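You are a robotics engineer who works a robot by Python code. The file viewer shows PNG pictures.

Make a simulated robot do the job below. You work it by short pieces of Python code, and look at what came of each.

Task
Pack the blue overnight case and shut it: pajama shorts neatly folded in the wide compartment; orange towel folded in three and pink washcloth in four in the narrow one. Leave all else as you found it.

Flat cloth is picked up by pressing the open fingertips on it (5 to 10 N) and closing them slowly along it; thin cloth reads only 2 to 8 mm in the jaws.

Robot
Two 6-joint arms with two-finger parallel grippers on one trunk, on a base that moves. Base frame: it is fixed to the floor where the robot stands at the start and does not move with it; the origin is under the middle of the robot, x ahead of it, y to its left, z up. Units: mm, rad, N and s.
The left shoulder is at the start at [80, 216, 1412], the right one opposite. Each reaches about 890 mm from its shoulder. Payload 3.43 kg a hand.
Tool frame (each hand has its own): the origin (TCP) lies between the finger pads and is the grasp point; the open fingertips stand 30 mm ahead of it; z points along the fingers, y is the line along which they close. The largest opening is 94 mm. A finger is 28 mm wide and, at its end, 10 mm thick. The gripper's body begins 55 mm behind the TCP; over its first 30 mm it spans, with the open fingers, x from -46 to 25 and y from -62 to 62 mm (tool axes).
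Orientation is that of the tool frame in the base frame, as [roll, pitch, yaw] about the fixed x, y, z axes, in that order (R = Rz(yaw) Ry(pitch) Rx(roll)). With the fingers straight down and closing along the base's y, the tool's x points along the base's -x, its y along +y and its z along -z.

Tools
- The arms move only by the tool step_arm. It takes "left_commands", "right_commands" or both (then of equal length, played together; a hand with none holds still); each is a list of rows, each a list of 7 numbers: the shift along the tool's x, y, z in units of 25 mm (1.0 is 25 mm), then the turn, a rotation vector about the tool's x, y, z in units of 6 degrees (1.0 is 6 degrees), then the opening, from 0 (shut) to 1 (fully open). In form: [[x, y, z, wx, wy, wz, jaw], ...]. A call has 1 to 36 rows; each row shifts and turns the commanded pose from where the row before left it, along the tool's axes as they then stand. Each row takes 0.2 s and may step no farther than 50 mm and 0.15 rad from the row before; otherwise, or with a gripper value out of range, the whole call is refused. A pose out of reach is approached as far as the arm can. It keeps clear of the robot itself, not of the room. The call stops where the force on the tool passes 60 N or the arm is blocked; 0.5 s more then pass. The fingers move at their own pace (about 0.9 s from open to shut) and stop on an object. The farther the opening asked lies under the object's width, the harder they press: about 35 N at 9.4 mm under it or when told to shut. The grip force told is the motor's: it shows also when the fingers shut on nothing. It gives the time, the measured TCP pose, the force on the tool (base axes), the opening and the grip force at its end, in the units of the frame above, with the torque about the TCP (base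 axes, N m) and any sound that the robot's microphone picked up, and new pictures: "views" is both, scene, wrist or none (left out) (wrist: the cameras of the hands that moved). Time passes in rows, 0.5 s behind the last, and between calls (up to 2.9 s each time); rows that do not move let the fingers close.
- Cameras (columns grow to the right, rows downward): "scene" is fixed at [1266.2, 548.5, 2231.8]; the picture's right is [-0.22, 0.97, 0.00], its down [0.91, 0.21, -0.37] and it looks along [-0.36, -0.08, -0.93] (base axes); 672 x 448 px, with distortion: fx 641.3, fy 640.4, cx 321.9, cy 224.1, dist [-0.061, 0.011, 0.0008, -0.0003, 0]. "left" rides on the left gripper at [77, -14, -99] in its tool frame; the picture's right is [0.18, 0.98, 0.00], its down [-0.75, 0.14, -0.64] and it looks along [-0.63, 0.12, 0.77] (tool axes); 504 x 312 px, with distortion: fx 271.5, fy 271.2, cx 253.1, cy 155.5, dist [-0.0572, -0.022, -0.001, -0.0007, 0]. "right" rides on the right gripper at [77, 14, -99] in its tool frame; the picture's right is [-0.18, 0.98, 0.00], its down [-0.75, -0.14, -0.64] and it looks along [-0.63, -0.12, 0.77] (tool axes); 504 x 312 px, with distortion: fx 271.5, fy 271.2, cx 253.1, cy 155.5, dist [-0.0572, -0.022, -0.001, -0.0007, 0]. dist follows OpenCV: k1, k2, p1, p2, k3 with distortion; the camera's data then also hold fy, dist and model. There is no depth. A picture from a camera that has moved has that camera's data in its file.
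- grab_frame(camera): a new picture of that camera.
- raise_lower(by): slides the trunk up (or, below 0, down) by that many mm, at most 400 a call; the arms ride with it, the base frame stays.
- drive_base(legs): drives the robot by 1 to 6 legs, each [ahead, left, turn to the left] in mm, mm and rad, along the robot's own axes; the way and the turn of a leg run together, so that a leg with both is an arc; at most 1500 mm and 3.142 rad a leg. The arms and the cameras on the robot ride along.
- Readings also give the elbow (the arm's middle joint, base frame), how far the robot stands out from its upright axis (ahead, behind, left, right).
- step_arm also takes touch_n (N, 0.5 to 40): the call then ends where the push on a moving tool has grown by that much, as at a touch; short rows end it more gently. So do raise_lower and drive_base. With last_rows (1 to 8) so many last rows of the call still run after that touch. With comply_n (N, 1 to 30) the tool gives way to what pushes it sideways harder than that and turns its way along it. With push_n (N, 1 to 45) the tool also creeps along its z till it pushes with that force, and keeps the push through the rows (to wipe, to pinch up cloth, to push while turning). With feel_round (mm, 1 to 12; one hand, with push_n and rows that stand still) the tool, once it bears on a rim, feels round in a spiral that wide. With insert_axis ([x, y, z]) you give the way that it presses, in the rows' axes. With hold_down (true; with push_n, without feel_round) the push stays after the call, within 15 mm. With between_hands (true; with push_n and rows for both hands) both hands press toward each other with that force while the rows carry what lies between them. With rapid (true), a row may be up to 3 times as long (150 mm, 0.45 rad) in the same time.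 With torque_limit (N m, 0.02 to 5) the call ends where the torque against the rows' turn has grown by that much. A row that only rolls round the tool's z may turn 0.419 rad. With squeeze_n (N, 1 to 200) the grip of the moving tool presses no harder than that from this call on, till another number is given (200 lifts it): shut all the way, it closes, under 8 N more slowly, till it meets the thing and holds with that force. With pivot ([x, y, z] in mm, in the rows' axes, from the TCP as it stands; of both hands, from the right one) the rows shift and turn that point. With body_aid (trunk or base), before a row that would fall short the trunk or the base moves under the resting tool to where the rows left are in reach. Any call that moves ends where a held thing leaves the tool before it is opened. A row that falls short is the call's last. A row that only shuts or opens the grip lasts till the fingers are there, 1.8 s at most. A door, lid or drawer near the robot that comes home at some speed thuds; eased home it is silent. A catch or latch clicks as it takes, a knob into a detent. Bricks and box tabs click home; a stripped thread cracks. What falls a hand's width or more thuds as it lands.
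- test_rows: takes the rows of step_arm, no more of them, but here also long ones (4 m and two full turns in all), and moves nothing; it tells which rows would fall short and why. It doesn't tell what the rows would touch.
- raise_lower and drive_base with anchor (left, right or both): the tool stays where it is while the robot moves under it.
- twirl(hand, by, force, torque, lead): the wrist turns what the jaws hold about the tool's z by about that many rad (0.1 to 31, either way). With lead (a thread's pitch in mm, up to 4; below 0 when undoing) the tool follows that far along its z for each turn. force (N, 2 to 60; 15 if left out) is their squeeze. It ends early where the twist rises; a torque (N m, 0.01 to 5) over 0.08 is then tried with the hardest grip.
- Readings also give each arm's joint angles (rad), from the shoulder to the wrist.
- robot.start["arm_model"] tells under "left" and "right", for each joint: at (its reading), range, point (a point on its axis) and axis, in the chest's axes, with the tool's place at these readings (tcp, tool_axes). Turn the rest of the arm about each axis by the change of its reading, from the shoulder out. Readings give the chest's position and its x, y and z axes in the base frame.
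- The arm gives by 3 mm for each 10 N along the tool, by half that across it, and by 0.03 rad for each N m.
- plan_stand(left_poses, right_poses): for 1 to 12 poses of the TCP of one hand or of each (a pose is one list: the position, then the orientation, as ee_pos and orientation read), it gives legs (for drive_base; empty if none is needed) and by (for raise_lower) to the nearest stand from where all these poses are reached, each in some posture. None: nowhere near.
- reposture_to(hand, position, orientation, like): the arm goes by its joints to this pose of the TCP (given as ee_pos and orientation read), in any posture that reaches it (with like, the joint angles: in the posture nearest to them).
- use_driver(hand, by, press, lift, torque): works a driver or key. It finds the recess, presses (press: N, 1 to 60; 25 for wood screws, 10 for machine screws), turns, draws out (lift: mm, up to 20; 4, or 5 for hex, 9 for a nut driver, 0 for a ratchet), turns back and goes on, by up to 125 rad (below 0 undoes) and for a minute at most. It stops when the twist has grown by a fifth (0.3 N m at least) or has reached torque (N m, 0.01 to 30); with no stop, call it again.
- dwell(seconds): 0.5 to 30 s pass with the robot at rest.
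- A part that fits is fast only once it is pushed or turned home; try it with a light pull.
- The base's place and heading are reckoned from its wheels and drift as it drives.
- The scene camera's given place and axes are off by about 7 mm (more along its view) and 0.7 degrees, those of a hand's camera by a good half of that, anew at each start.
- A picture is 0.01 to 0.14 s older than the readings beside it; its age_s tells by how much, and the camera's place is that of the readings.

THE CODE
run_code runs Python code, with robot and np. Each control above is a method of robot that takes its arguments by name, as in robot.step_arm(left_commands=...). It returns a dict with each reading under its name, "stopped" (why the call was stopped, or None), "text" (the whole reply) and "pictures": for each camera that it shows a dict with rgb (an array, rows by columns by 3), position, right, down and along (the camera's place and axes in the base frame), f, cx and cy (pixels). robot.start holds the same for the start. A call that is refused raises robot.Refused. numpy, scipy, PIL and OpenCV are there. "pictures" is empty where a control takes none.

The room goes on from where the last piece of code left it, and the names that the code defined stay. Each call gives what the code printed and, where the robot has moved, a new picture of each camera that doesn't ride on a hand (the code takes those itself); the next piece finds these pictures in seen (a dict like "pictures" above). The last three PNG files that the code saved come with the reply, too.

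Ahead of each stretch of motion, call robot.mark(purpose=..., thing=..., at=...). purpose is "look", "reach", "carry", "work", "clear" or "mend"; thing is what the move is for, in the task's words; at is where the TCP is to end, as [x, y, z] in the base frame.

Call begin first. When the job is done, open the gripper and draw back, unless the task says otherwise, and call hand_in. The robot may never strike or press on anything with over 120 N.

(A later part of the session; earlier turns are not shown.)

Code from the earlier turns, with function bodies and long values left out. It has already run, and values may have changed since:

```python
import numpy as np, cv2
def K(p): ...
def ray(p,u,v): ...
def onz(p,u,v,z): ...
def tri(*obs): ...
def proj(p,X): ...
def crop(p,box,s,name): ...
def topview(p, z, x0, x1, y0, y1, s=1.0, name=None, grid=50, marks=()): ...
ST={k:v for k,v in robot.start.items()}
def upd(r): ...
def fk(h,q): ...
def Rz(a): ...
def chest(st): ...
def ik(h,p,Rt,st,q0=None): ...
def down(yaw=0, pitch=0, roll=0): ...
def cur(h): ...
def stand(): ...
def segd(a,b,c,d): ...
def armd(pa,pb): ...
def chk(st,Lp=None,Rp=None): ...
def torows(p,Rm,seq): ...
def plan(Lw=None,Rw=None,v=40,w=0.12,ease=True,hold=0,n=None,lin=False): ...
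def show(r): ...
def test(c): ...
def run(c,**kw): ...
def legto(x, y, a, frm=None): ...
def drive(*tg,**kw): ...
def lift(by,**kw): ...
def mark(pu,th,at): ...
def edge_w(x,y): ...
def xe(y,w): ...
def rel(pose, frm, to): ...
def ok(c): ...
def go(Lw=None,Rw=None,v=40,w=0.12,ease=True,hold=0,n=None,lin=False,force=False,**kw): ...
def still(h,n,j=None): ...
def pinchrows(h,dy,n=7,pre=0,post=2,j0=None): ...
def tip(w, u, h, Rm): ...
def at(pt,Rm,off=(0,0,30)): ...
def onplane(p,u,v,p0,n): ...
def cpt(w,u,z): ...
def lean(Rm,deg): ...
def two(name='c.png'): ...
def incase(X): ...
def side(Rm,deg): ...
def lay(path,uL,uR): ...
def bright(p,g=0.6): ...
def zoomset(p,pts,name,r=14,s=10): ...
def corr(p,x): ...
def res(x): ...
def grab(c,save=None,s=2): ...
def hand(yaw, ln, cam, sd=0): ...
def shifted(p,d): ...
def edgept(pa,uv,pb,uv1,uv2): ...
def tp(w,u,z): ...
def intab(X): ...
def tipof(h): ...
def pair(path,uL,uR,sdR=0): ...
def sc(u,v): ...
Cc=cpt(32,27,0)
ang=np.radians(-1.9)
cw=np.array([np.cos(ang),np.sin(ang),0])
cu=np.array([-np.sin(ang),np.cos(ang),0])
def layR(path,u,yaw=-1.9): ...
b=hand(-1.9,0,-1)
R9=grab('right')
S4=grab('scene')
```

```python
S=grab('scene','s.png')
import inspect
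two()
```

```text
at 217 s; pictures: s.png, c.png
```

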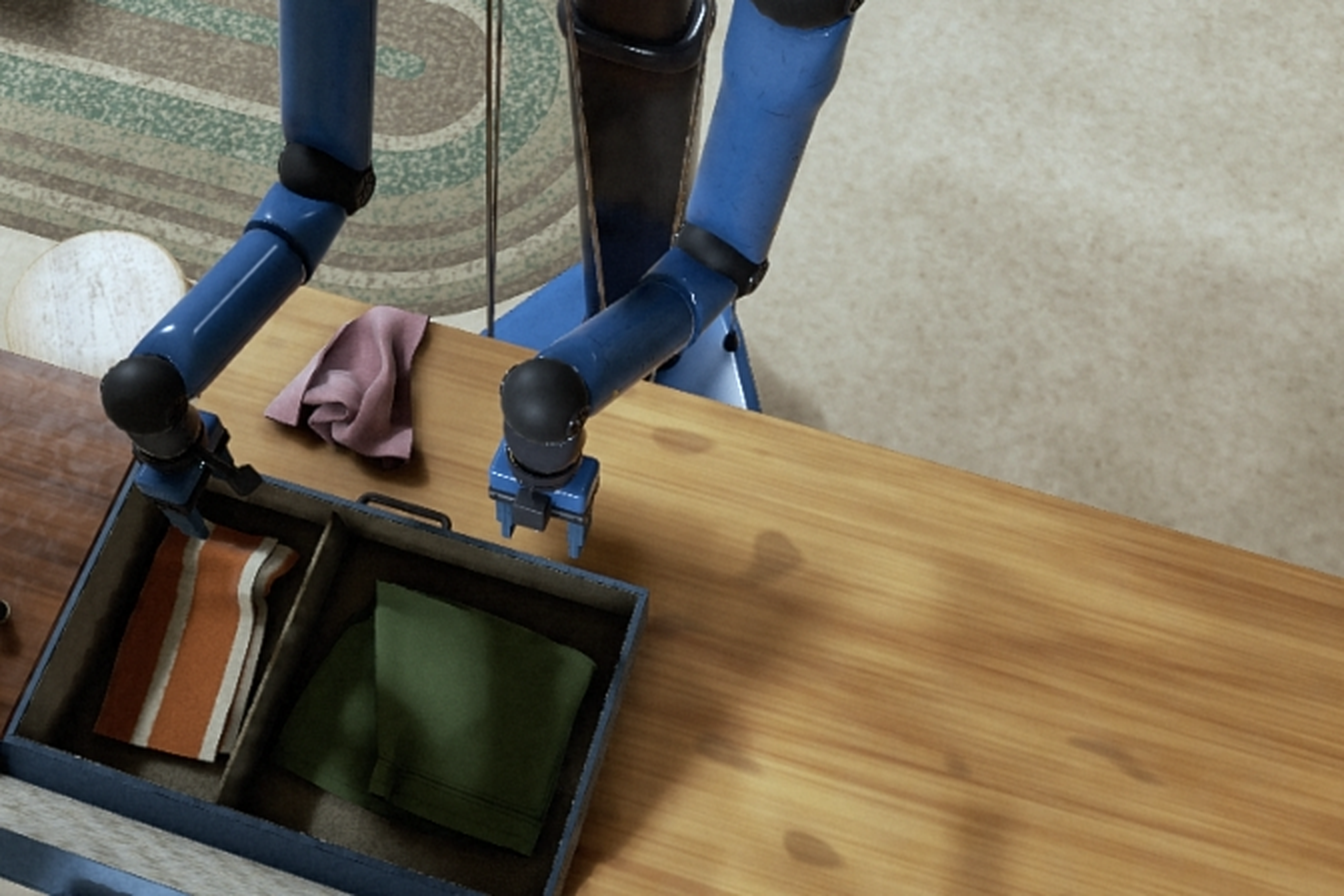

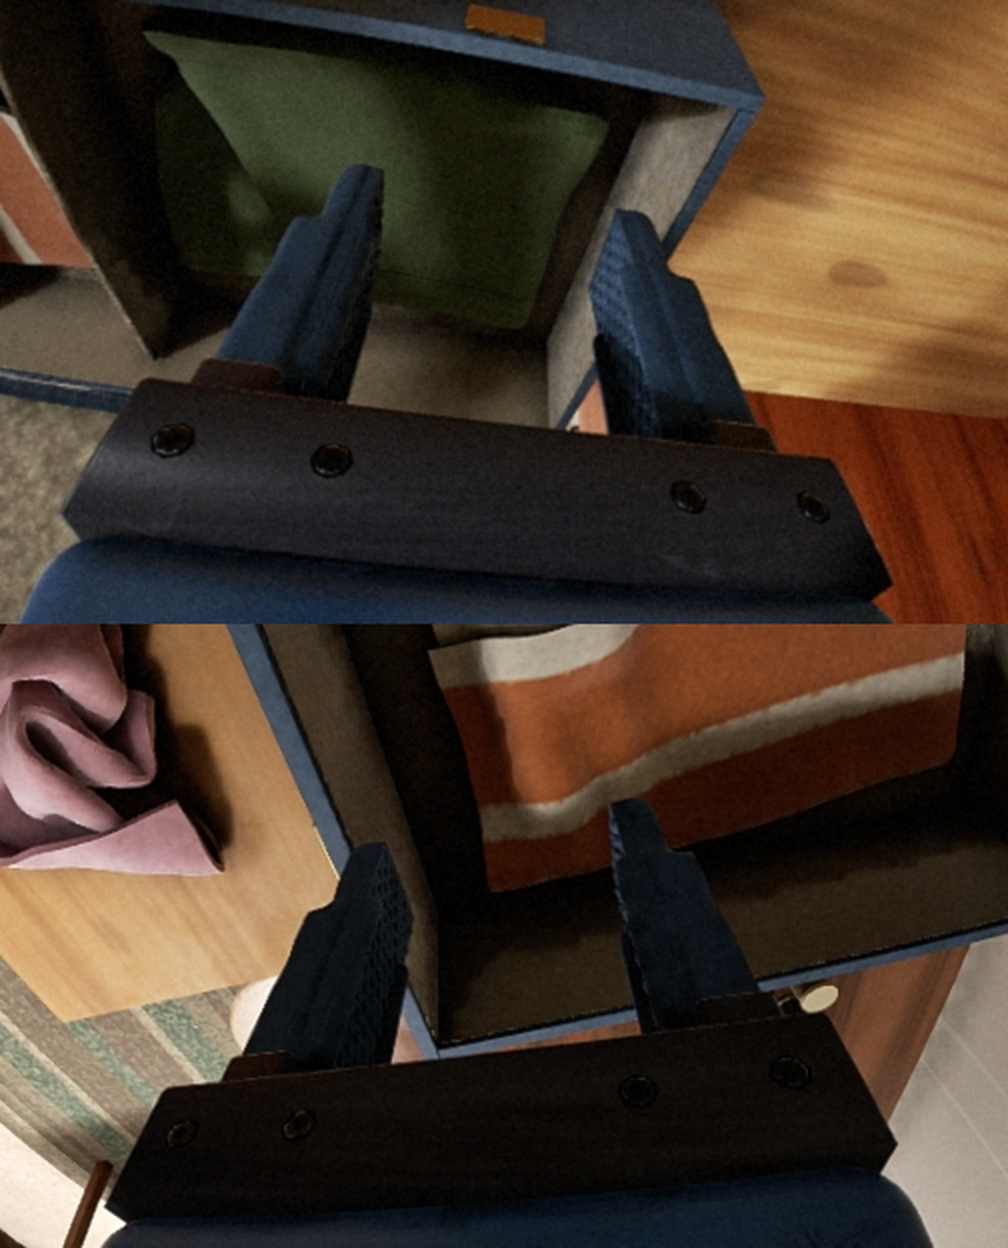

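```python
acc=np.mean([grab('scene')['rgb'].astype(float) for _ in range(8)],0)
Sm=dict(S);Sm['rgb']=acc.astype(np.uint8)
crop(bright(Sm,0.75) if False else Sm,(115,135,235,250),9,'a.png')
pr=grab('right');acc=np.mean([grab('right')['rgb'].astype(float) for _ in range(6)],0);pr['rgb']=acc.astype(np.uint8)
crop(pr,(0,0,150,150),6,'b.png')
PR0=pr;S0=Sm
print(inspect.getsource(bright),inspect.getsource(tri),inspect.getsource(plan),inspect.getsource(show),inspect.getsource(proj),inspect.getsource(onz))
print(ST.keys())
```

```text
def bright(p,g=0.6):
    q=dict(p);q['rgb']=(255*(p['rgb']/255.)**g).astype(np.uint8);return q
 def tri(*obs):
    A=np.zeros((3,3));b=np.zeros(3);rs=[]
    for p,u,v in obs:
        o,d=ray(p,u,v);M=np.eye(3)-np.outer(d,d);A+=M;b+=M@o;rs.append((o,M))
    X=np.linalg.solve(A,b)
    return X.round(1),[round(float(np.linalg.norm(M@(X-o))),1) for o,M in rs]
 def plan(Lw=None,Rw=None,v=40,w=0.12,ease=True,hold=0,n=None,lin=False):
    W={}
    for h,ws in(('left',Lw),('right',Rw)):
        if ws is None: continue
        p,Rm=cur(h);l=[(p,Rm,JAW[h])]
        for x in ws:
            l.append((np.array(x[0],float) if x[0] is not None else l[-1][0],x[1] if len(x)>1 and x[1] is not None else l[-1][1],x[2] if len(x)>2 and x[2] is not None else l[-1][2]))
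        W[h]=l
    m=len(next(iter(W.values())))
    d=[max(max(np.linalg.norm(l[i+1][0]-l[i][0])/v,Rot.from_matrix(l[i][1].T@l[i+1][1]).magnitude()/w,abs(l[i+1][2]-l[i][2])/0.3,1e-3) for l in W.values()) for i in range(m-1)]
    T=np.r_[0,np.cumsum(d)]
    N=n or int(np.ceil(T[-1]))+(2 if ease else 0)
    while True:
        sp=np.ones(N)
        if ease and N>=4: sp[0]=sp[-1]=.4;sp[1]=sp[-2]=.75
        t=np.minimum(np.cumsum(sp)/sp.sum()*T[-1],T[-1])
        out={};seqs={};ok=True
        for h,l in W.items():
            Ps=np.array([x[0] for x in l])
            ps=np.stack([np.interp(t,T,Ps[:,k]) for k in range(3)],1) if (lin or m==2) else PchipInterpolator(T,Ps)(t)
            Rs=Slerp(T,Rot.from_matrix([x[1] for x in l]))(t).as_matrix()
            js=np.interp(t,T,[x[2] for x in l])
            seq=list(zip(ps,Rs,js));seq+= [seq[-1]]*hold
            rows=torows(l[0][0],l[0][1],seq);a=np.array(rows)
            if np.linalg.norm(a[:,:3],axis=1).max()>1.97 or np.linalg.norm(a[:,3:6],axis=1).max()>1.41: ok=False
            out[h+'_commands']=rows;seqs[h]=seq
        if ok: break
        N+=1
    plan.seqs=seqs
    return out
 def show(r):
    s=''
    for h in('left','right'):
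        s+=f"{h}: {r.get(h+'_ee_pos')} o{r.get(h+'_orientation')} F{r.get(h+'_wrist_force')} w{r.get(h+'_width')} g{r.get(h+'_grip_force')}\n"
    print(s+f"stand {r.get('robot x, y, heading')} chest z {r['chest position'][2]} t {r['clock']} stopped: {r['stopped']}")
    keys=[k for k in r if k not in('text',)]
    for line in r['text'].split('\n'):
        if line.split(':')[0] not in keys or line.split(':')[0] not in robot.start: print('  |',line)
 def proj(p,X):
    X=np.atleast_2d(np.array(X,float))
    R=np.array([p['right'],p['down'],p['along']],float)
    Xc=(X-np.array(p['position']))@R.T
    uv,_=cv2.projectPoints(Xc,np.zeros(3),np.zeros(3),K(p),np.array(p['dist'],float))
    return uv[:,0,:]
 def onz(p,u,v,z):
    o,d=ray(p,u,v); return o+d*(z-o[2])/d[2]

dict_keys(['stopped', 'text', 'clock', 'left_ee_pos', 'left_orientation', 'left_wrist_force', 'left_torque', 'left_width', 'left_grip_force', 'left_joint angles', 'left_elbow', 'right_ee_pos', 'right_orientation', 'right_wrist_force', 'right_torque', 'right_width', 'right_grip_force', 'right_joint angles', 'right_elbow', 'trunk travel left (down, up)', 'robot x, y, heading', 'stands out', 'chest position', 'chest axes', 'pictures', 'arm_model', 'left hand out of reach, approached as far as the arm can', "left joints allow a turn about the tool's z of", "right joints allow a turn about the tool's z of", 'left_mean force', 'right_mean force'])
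at 217 s; pictures: a.png, b.png
```

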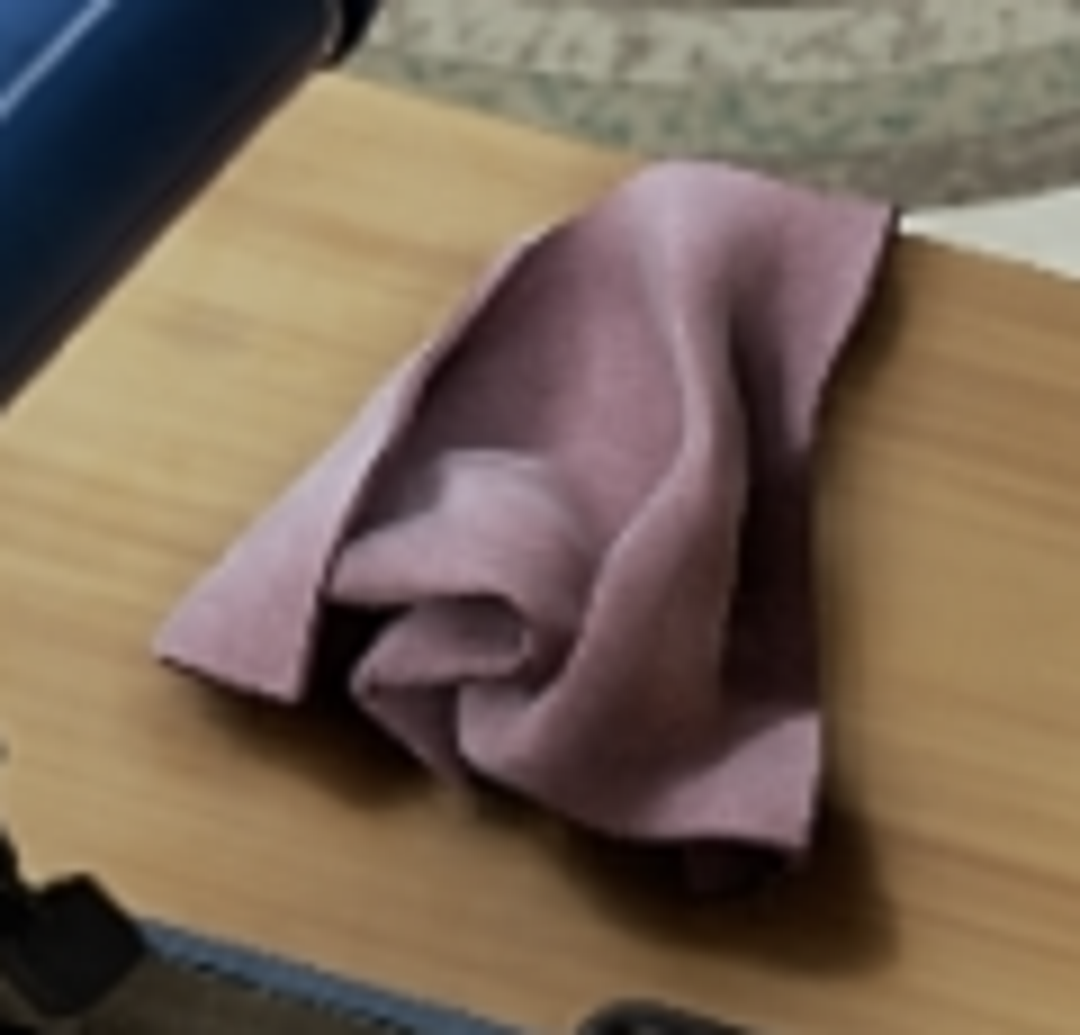

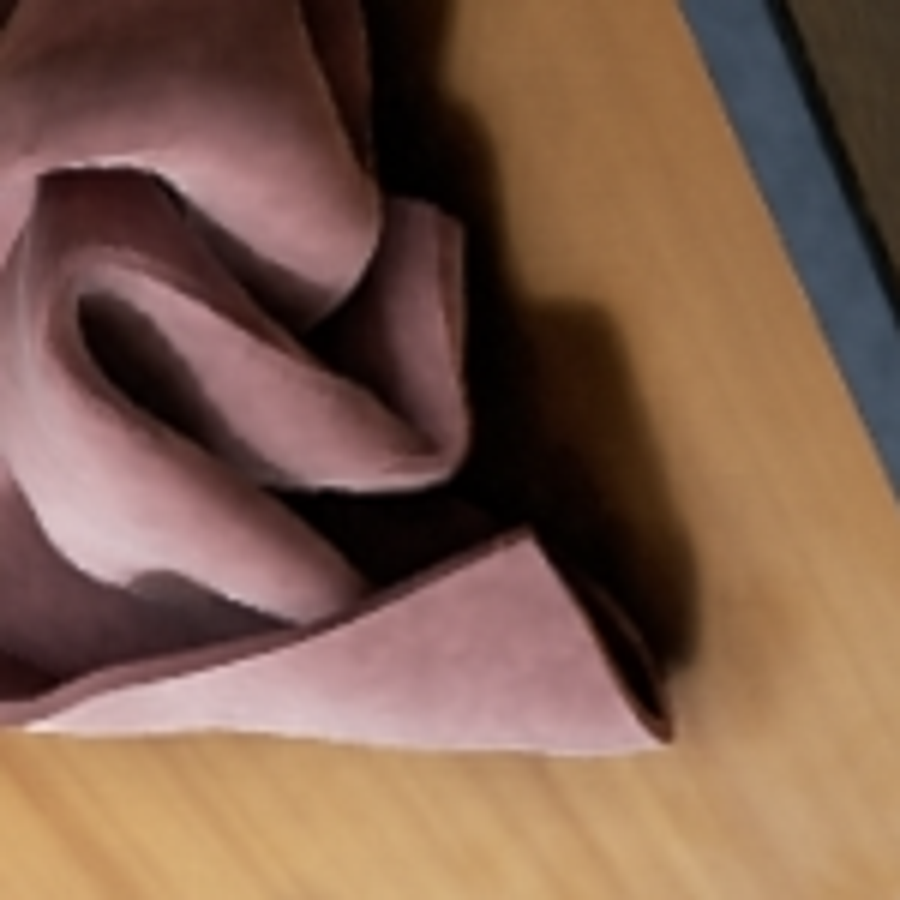

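```python
crop(bright(PR0,.7),(190,0,340,150),6,'a.png')
crop(bright(S0,.7),(60,245,170,330),9,'b.png')
print(Cc,cw,cu,ST['stands out'],ST['trunk travel left (down, up)'])
for nm,(u,v) in dict(FL=(323,295.5),div=(168,258),BR=(2,370)).items():
    X=onz(S0,u,v,890);print(nm,X.round(),incase(X).round())
print(PR0['position'],incase(np.array(PR0['position'])))
```

```text
[898.81  -82.304   0.   ] [ 0.999 -0.033  0.   ] [0.033 0.999 0.   ] [600.0, 400.0, 380.0, 360.0] [-771.0, 69.0]
FL [906. 468. 890.] [-11. 550. 890.]
div [900. 114. 890.] [ -6. 197. 890.]
BR [1216. -152.  890.] [320. -59. 890.]
[ 968.419  120.256 1065.854] [  62.9  204.8 1065.9]
at 217 s; pictures: a.png, b.png
```

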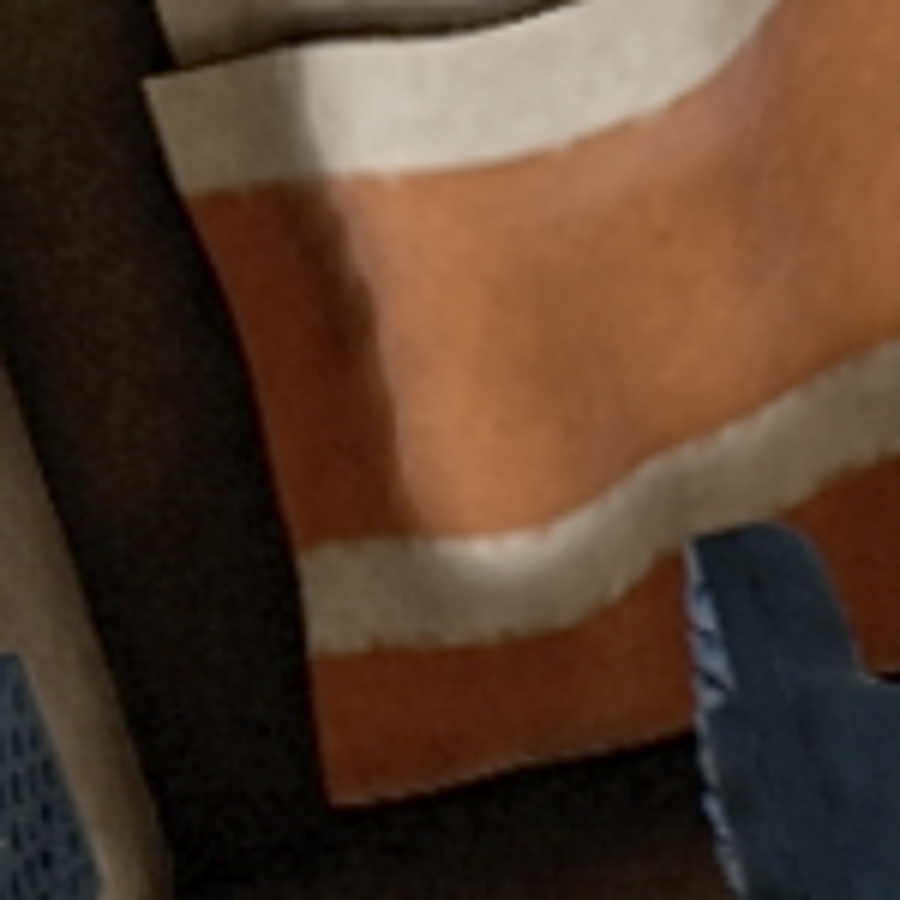

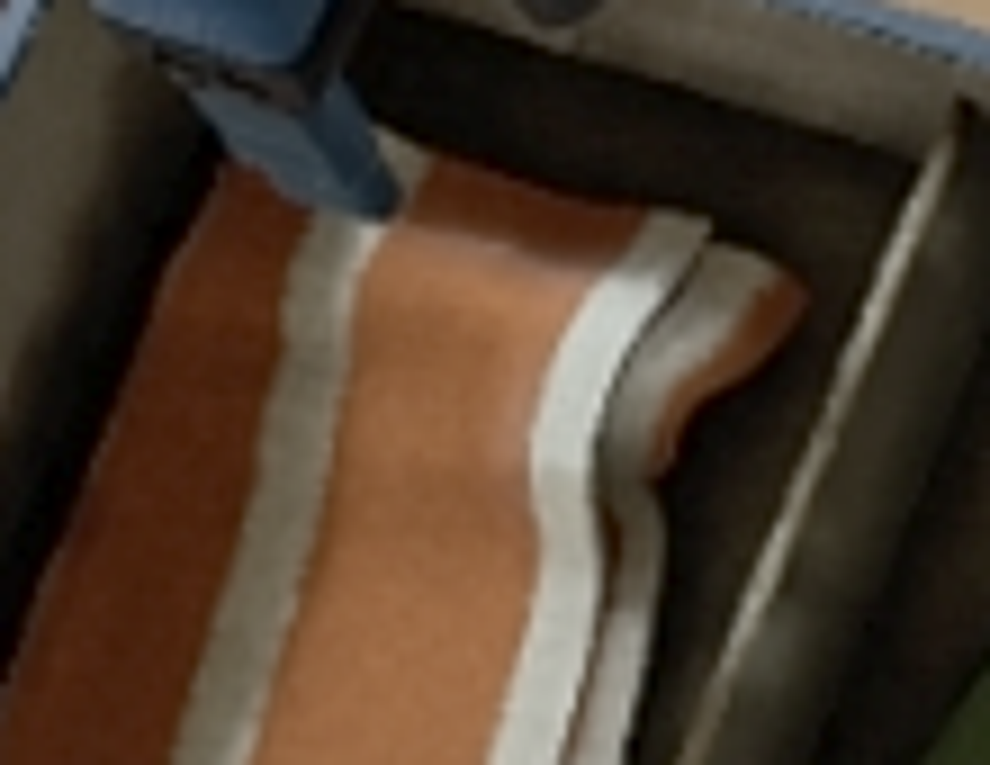

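```python
def sc(x,y): return (60+x/9-.5,245+y/9-.5)
def rc(x,y): return (190+x/6-.5,y/6-.5)
# offset from matched points
from scipy.optimize import least_squares
m=[(sc(712,218),rc(145,80)),(sc(650,210),rc(188,195)),(sc(432,155),rc(300,550)),((115+300/9-.5,135+698/9-.5),(530/6-.5,530/6-.5)),((115+158/9-.5,135+652/9-.5),(670/6-.5,740/6-.5)),((47.5,365.5),(473,66))]
for d in([30,50,0],[15,50,0],[10,52,0],[20,55,0]):
    Ss=shifted(S0,d);print(d)
    for a,b in m:
        X,e=tri((Ss,*a),(PR0,*b));print('  ',X,incase(X).round(),e)
def curve3(pa,A,pb,B):
    B=np.array(B,float);t=np.r_[0,np.cumsum(np.linalg.norm(np.diff(B,axis=0),axis=1))];tt=np.linspace(0,t[-1],80)
    Bd=np.stack([np.interp(tt,t,B[:,k]) for k in(0,1)],1);out=[]
    for a in A:
        rs=[tri((pa,*a),(pb,*b)) for b in Bd];i=int(np.argmin([r[1][0] for r in rs]));out.append((rs[i][0],rs[i][1][0],i))
    return out
Ss=shifted(S0,[15,52,0])
print('inner edge of white hem')
for X,e,i in curve3(Ss,[sc(*p) for p in[(650,210),(600,275),(560,335),(535,400),(530,460),(538,540),(525,630)]],PR0,[rc(*p) for p in[(188,195),(330,178),(450,170),(560,150),(660,112),(740,55),(775,0)]]): print(incase(X).round(),e,i)
print('stripe')
for X,e,i in curve3(Ss,[sc(*p) for p in[(432,155),(385,230),(358,280),(348,360),(330,450),(305,580),(255,750)]],PR0,[rc(*p) for p in[(300,550),(420,540),(540,530),(660,455),(780,400),(900,345),(1200,215)]]): print(incase(X).round(),e,i)
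```

```text
[30, 50, 0]
   [950.   79.6 812.2] [ 46. 164. 812.] [1.1, 1.1]
   [951.7  63.5 813.8] [ 48. 148. 814.] [1.1, 1.1]
   [955.6  13.9 836.5] [ 54.  98. 836.] [0.7, 0.7]
   [793.9  38.4 775.5] [-109.  117.  776.] [2.7, 2.7]
   [786.4 -12.5 762.3] [-115.   66.  762.] [4.8, 4.8]
   [1210.9  -37.6  812.8] [310.  55. 813.] [7.2, 7.2]
[15, 50, 0]
   [948.3  89.4 849.8] [ 44. 173. 850.] [6.8, 6.8]
   [952.1  79.  865.1] [ 48. 163. 865.] [5.8, 5.8]
   [959.4  47.1 912.1] [ 56. 131. 912.] [2.2, 2.2]
   [763.1  22.  726.9] [-139.  100.  727.] [0.5, 0.5]
   [750.9 -38.1 703. ] [-149.   39.  703.] [5.9, 5.9]
   [1197.   -29.8  827.8] [296.  62. 828.] [8.1, 8.1]
[10, 52, 0]
   [946.9  92.3 856.7] [ 42. 176. 857.] [9.3, 9.3]
   [951.4  83.6 877.1] [ 47. 168. 877.] [8.1, 8.1]
   [961.1  60.3 939.6] [ 58. 145. 940.] [1.8, 1.8]
   [751.4  16.4 707.4] [-151.   94.  707.] [0.6, 0.6]
   [739.1 -45.7 683.2] [-161.   31.  683.] [7.3, 7.3]
   [1192.2  -26.2  832.7] [291.  66. 833.] [7.5, 7.5]
[20, 55, 0]
   [946.7  85.  823.3] [ 42. 169. 823.] [6.5, 6.5]
   [949.9  72.4 835. ] [ 46. 156. 835.] [6.1, 6.1]
   [959.   41.2 892.9] [ 56. 125. 893.] [0.5, 0.5]
   [769.6  27.2 734.9] [-133.  105.  735.] [3.4, 3.4]
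   [762.8 -27.1 722.7] [-138.   51.  723.] [7.9, 7.9]
   [1201.3  -30.   822.5] [301.  62. 822.] [5.6, 5.6]
inner edge of white hem
[ 47. 162. 860.] 6.6 0
[ 55. 149. 828.] 0.1 5
[ 76. 150. 841.] 0.0 24
[ 91. 146. 829.] 0.1 37
[100. 137. 796.] 0.1 41
[107. 119. 722.] 0.1 39
[124. 107. 675.] 0.1 45
stripe
[ 57. 134. 914.] 1.3 0
[ 52.  78. 795.] 1.4 0
[ 48.  38. 707.] 0.9 0
[ 97. 104. 849.] 0.2 25
[116.  99. 828.] 0.1 34
[148. 100. 814.] 0.0 49
[185.  81. 758.] 0.0 57
at 217 s; pictures: none, as the robot has not moved
```

```python
Rp=down(-2,4)
p1=at(cpt(96,135,880),Rp);p2=at(cpt(94,135,838),Rp);p3=at(cpt(80,135,807),Rp)
print(tipof('right'),incase(tipof('right')))
chk(stand(),cur('left'),(p3,Rp))
mark('work','orange towel',p3)
go(Rw=[(at(cpt(88,135,925),Rp),down(-20,4),.5),(p1,Rp,.5),(p2,Rp,.5)],v=25,w=.14)
pr=grab('right','r.png')
```

```text
[962.835  40.35  935.164] [ 59.9 124.7 935.2]
   left err 0.0 [-0.29  0.13  0.    2.03 -0.08 -1.96  0.29] elbow [ 604.  506. 1083.]
   right err 0.0 [ 0.05  0.36  0.    1.1   0.01 -1.39 -0.08] elbow [ 657.   87. 1112.]
   gap 348
left: [913.2, 407.7, 1030.8] o[3.138, 0.215, 3.112] F[1.1, -0.1, 0.2] w60.6 g0.0
right: [995.5, 49.8, 868.3] o[-3.14, 0.065, 3.101] F[-2.0, -1.5, -0.4] w47.1 g0.1
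stand [429.2, 326.3, -0.067] chest z 1439.4 t 220.6 stopped: None
  | right joints allow a turn about the tool's z of: [2.967, -2.793]
at 221 s; pictures: scene, r.png
```

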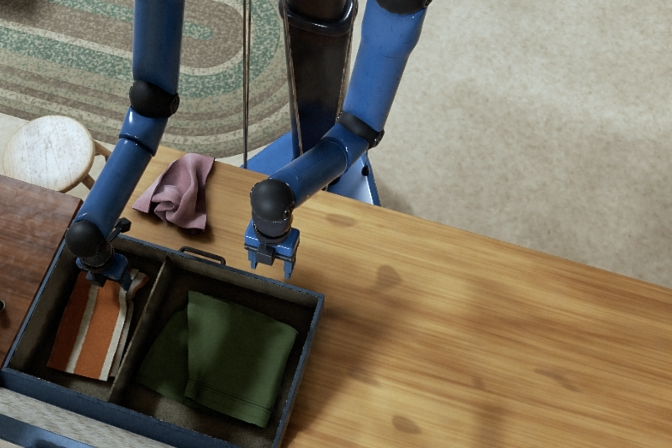

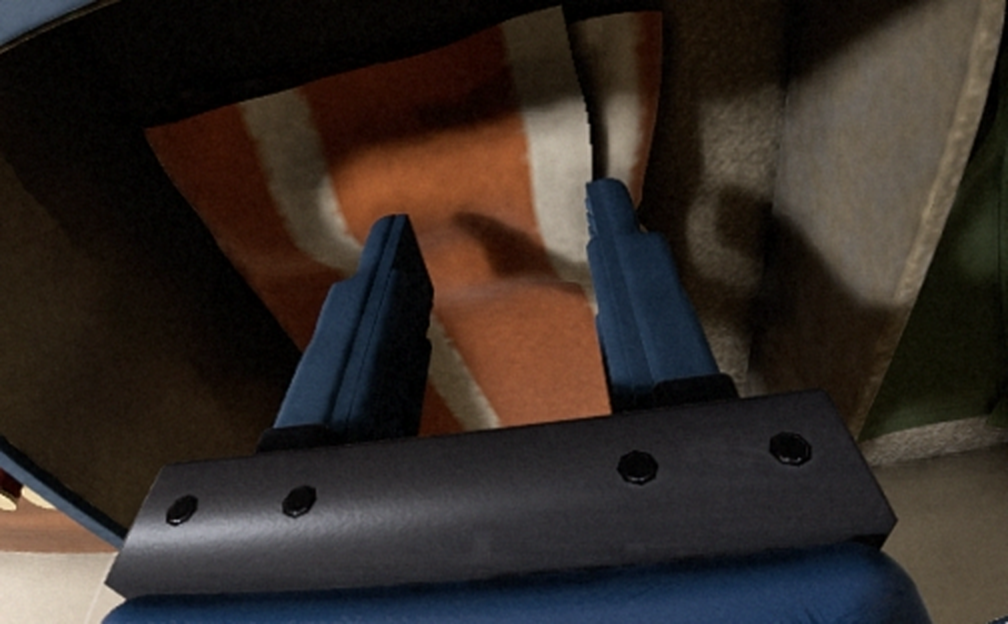

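```python
def r2(x,y): return (x/2-.25,y/2-.25)
for a,b in[(rc(145,80),r2(561,6)),(rc(188,195),r2(499,26)),(rc(300,550),r2(299,87)),(rc(312,655),r2(240,102)),(rc(332,803),r2(146,129))]:
    X,e=tri((PR0,*a),(pr,*b));print(incase(X).round(),e)
print('hem inner')
for X,e,i in curve3(pr,[r2(*p) for p in[(499,26),(515,90),(526,150),(533,210),(550,255),(565,280)]],PR0,[rc(*p) for p in[(188,195),(330,178),(450,170),(560,150),(660,112),(740,55),(775,0)]]): print(incase(X).round(),e,i)
print('stripe')
for X,e,i in curve3(pr,[r2(*p) for p in[(299,87),(318,140),(335,190),(350,232),(440,320),(470,375),(500,425)]],PR0,[rc(*p) for p in[(300,550),(420,540),(540,530),(660,455),(780,400),(900,345),(1200,215)]]): print(incase(X).round(),e,i)
```

```text
[ 46. 161. 803.] [0.6, 0.6]
[ 48. 143. 802.] [0.7, 0.7]
[ 52.  84. 805.] [0.6, 0.6]
[ 51.  68. 812.] [0.0, 0.0]
[ 48.  44. 823.] [0.1, 0.1]
hem inner
[ 50. 142. 796.] 0.1 2
[ 64. 144. 810.] 0.0 13
[ 78. 145. 819.] 0.0 25
[ 96. 144. 822.] 0.1 41
[110. 146. 828.] 0.0 54
[109. 150. 841.] 0.0 56
stripe
[ 58.  74. 785.] 0.1 3
[138.   4. 631.] 0.0 27
[ 84.  83. 811.] 0.0 15
[ 90.  89. 827.] 0.3 19
[167.  92. 788.] 0.0 54
[145. 113. 842.] 0.0 53
[140. 125. 867.] 0.0 56
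at 221 s; pictures: none, as the robot has not moved
```

```python
p3=at(cpt(86,128,806),Rp)
mark('work','orange towel',p3)
go(Rw=[(at(cpt(97,129,826),Rp),Rp,.5),(p3,Rp,.5)],v=7)
r=run(dict(right_commands=[[0,0,0,0,0,0,.5]]*2+[[3/25,0,0,0,0,0,.5]]*2),push_n=5)
print(incase(tipof('right')))
p4=at(cpt(80,128,860),Rp)
mark('clear','orange towel',p4)
go(Rw=[(p4,Rp,.5)],v=25)
pr=grab('right','r.png')
```

```text
left: [913.1, 407.7, 1030.8] o[3.138, 0.215, 3.112] F[1.2, -0.2, 0.2] w60.6 g0.1
right: [987.2, 42.6, 836.2] o[3.14, 0.073, 3.11] F[0.3, 0.1, 2.1] w47.1 g0.0
stand [429.2, 326.3, -0.067] chest z 1439.5 t 222.5 stopped: None
  | right joints allow a turn about the tool's z of: [2.967, -2.793]
left: [913.0, 407.9, 1030.8] o[3.138, 0.215, 3.112] F[1.1, -0.2, 0.1] w60.6 g0.1
right: [981.9, 42.5, 834.6] o[3.142, 0.075, 3.112] F[1.1, 0.1, 2.6] w47.1 g0.1
stand [429.2, 326.3, -0.067] chest z 1439.4 t 223.7 stopped: None
  | right joints allow a turn about the tool's z of: [2.967, -2.793]
[ 81.2 127.5 804.7]
left: [913.3, 407.7, 1030.8] o[3.138, 0.215, 3.112] F[1.0, -0.2, 0.0] w60.6 g0.0
right: [979.9, 43.9, 888.5] o[-3.14, 0.068, 3.103] F[-1.6, -0.6, -0.4] w47.1 g0.1
stand [429.2, 326.3, -0.067] chest z 1439.4 t 225.2 stopped: None
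  | right joints allow a turn about the tool's z of: [2.967, -2.793]
at 225 s; pictures: scene, r.png
```

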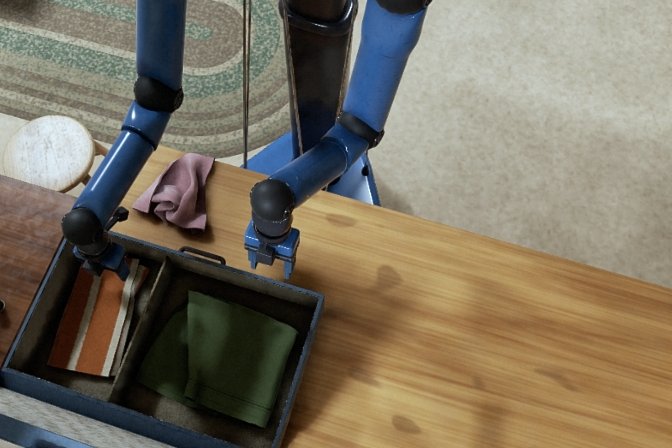

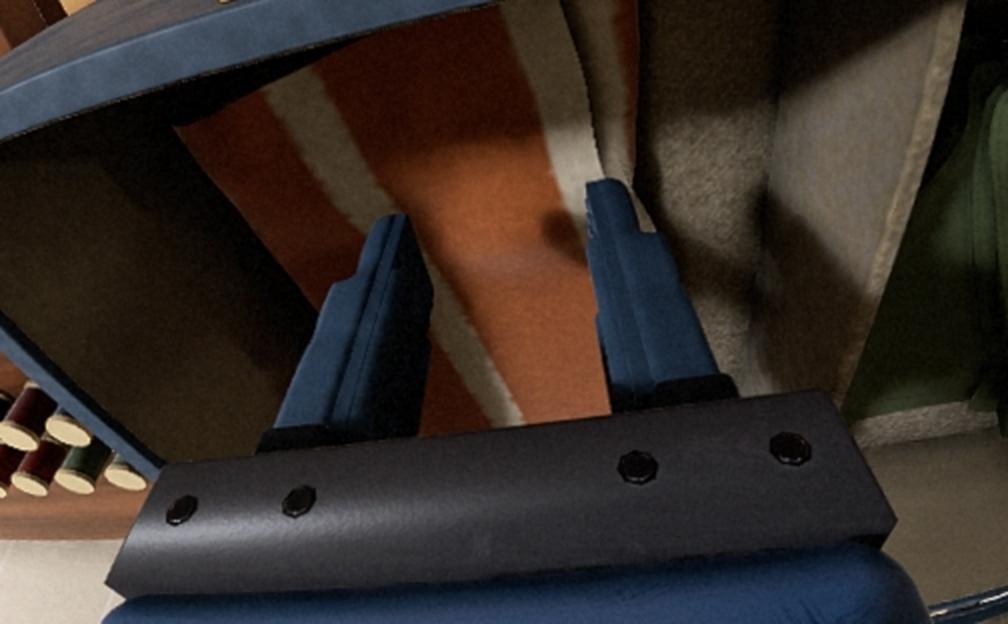

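```python
S=grab('scene')
for z in(450,600): print('stool',onz(S,50,152,z).round(),onz(S,92,150,z).round())
Bp=np.array([625,170,795.]);Ap=np.array([795,30,800.])
for st in([150,120,-.067,1330],[150,120,-.067,1440],[130,150,-.067,1380],[170,150,-.067,1380],[170,100,0,1380]):
    print(st)
    for yaw in(-10,-35):
        RL=hand(yaw,70,1);RR=down(-20,12)
        chk(st,(at(Bp+[15,-5,0],RL),RL),(at(Ap,RR),RR))
```

```text
stool [ 526. -506.  450.] [ 490. -377.  450.]
stool [ 588. -418.  600.] [ 555. -299.  600.]
[150, 120, -0.067, 1330]
   left err 0.0 [-0.55 -0.34  0.    1.71 -1.17 -0.45  2.87] elbow [174. 379. 974.]
   right err 0.0 [-0.34  0.6   0.    1.03 -0.12 -1.45  0.62] elbow [ 442.  -38. 1049.]
   gap 225
   left err 0.0 [-0.11 -0.34  0.    1.71  1.17 -0.44  0.28] elbow [160. 345. 974.]
   right err 0.0 [-0.34  0.6   0.    1.03 -0.12 -1.45  0.62] elbow [ 442.  -38. 1049.]
   gap 228
[150, 120, -0.067, 1440]
   left err 0.0 [-0.55 -0.19  0.    1.2   1.19  0.45  0.58] elbow [ 219.  348. 1075.]
   right err 3.3 [-0.34  0.83  0.    0.22 -0.16 -0.87  0.71] elbow [ 498.  -23. 1221.]
   gap 224
   left err 0.0 [-0.11 -0.19  0.    1.2   1.96 -0.44 -0.58] elbow [ 213.  335. 1075.]
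   right err 3.3 [-0.34  0.83  0.    0.22 -0.16 -0.87  0.71] elbow [ 498.  -23. 1221.]
   gap 227
[130, 150, -0.067, 1380]
   left err 10.1 [-0.58 -0.21  0.    1.48 -1.28 -0.45  3.  ] elbow [ 194.  383. 1016.]
   right err 0.0 [-0.28  0.69  0.    0.7  -0.12 -1.21  0.59] elbow [ 450.  -17. 1123.]
   gap 224
   left err 0.0 [-0.22 -0.22  0.    1.45  1.49 -0.31 -0.03] elbow [ 184.  372. 1016.]
   right err 0.0 [-0.28  0.69  0.    0.7  -0.12 -1.21  0.59] elbow [ 450.  -17. 1123.]
   gap 228
[170, 150, -0.067, 1380]
   left err 15.2 [-0.68 -0.29  0.    1.56 -1.25 -0.54  3.  ] elbow [ 215.  405. 1020.]
   right err 0.0 [-0.29  0.52  0.    1.01 -0.12 -1.35  0.59] elbow [ 442.  -23. 1082.]
   gap 222
   left err 0.0 [-0.27 -0.32  0.    1.53  1.57 -0.26 -0.1 ] elbow [ 191.  385. 1022.]
   right err 0.0 [-0.29  0.52  0.    1.01 -0.12 -1.35  0.59] elbow [ 442.  -23. 1082.]
   gap 228
[170, 100, 0, 1380]
   left err 0.0 [-0.58 -0.32  0.    1.53  1.61  0.38  0.1 ] elbow [ 185.  358. 1022.]
   right err 0.0 [-0.31  0.51  0.    1.02 -0.13 -1.37  0.68] elbow [ 449.  -51. 1080.]
   gap 225
   left err 0.0 [-0.11 -0.31  0.    1.52  1.5  -0.47 -0.11] elbow [ 177.  324. 1021.]
   right err 0.0 [-0.31  0.51  0.    1.02 -0.13 -1.37  0.68] elbow [ 449.  -51. 1080.]
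   gap 228
at 225 s; pictures: none, as the robot has not moved
```

```python
Rr=down(-8,14)
mark('reach','pink washcloth',[690,10,1005])
go(Rw=[([978,55,965],down(-3,8),.45),([955,190,1005],Rr,.4)],Lw=[([900,410,1030],down(-4,12),.55),([860,420,1020],down(-12,14),.4)],v=40)
drive((160,130,-3.8))
S=grab('scene');pl,pr=two()
```

```text
left: [859.7, 420.3, 1020.1] o[3.14, 0.243, 2.932] F[1.4, -0.6, 0.1] w37.2 g0.1
right: [955.2, 190.1, 1004.5] o[-3.14, 0.243, 3.004] F[-0.6, 0.2, -1.2] w38.2 g0.1
stand [429.2, 326.3, -0.067] chest z 1439.4 t 227.2 stopped: None
  | left joints allow a turn about the tool's z of: [3.142, -2.793]
  | right joints allow a turn about the tool's z of: [2.618, -3.316]
left: [588.8, 225.9, 1022.0] o[3.138, 0.244, 2.939] F[1.3, 0.3, 0.3] w37.2 g0.1
right: [686.0, -3.9, 1006.3] o[3.14, 0.244, 3.011] F[-1.3, 0.9, -1.2] w38.2 g0.1
stand [161.7, 125.1, -0.064] chest z 1440.4 t 230.2 stopped: None
at 230 s; pictures: scene, c.png
```

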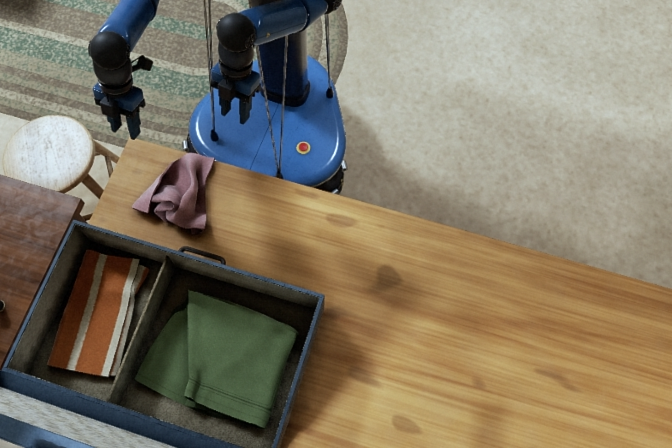

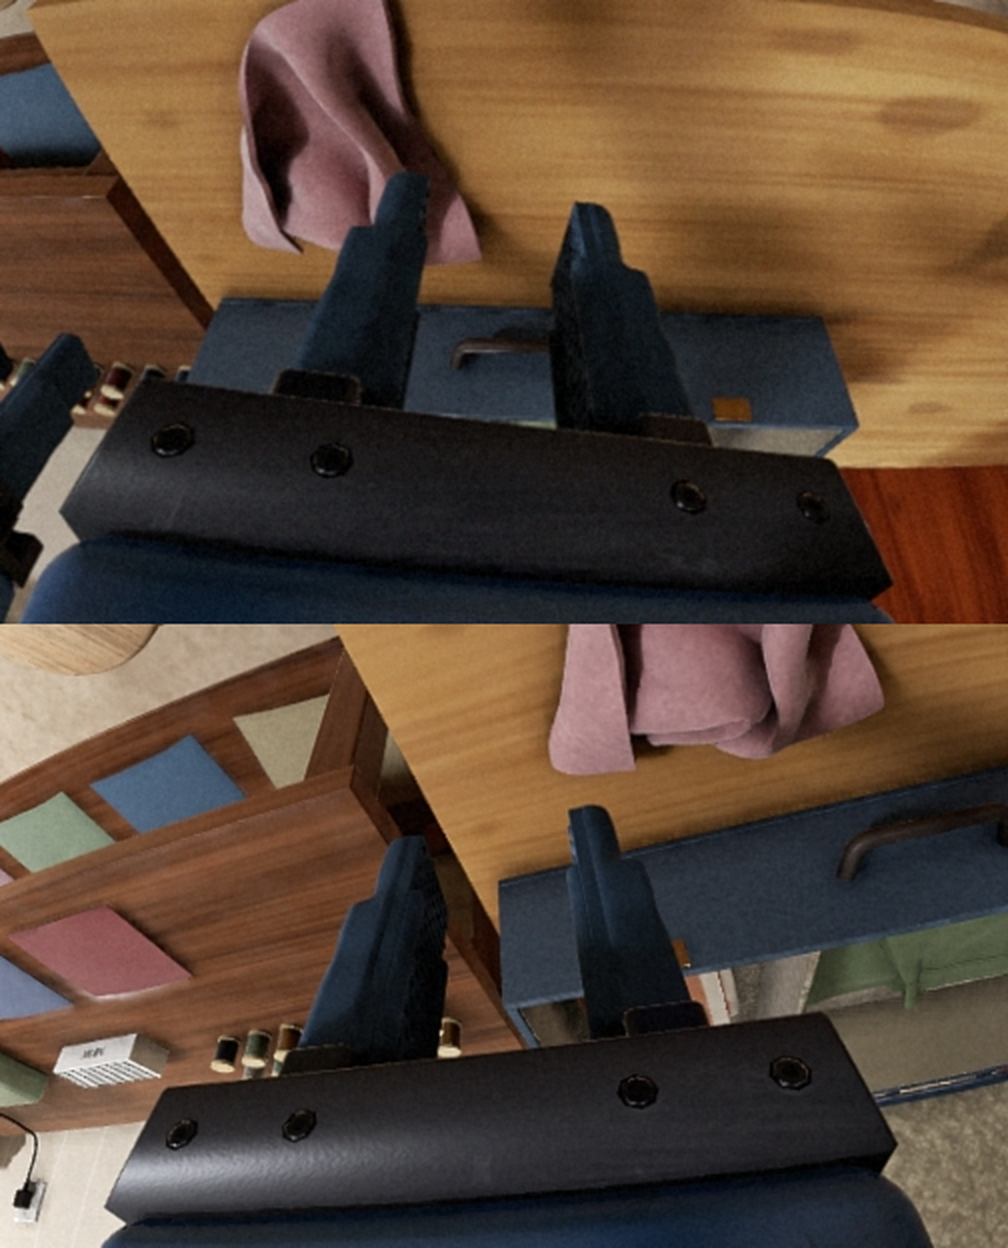

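```python
PL1,PR1,S1=pl,pr,S
def rr(x,y): return (x/2-.25,(y-624)/2-.25)
A3,e=tri((pl,*r2(301,252)),(pr,*rr(635,770)));print('A',A3,e)
C3,e=tri((pl,*r2(481,260)),(pr,*rr(884,703)));print('C',C3,e)
K3,e=tri((pl,*r2(220,299)),(pr,*rr(498,881)));print('case corner',K3,e)
print('case FL bottom',onz(pl,*r2(823,319),780))
sA=(115+300/9-.5,135+698/9-.5);sC=(115+805/9-.5,135+855/9-.5);sB=(115+895/9-.5,135+207/9-.5)
dA=A3-onz(S,*sA,A3[2]);dC=C3-onz(S,*sC,C3[2]);print(dA,dC)
d=(dA+dC)/2;Ss=shifted(S,d)
for z in(785,800,815): print('B',onz(Ss,*sB,z).round())
for p in[(140,139),(215,160),(340,195)]: print('edge',onz(Ss,*p,780).round())
print(onz(pl,*r2(30,6),780),onz(pl,*r2(850,0),780))
crop(pl,(100,0,260,150),6,'a.png');crop(pr,(260,0,460,100),5,'b.png')
topview(Ss,795,560,900,-80,260,2.5,'t.png')
```

```text
A [810.3  48.7 808.3] [0.1, 0.1]
C [808.6 195.1 812.4] [2.8, 2.8]
case corner [896.  -67.4 791.9] [1.6, 1.6]
case FL bottom [928.624 528.967 780.   ]
[33.924 45.018  0.   ] [17.947 44.164 -0.   ]
B [613. 155. 785.]
B [620. 160. 800.]
B [627. 164. 815.]
edge [602. -49. 780.]
edge [617. 158. 780.]
edge [642. 489. 780.]
[611.485 -79.052 780.   ] [621.669 412.601 780.   ]
at 230 s; pictures: a.png, b.png, t.png
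```

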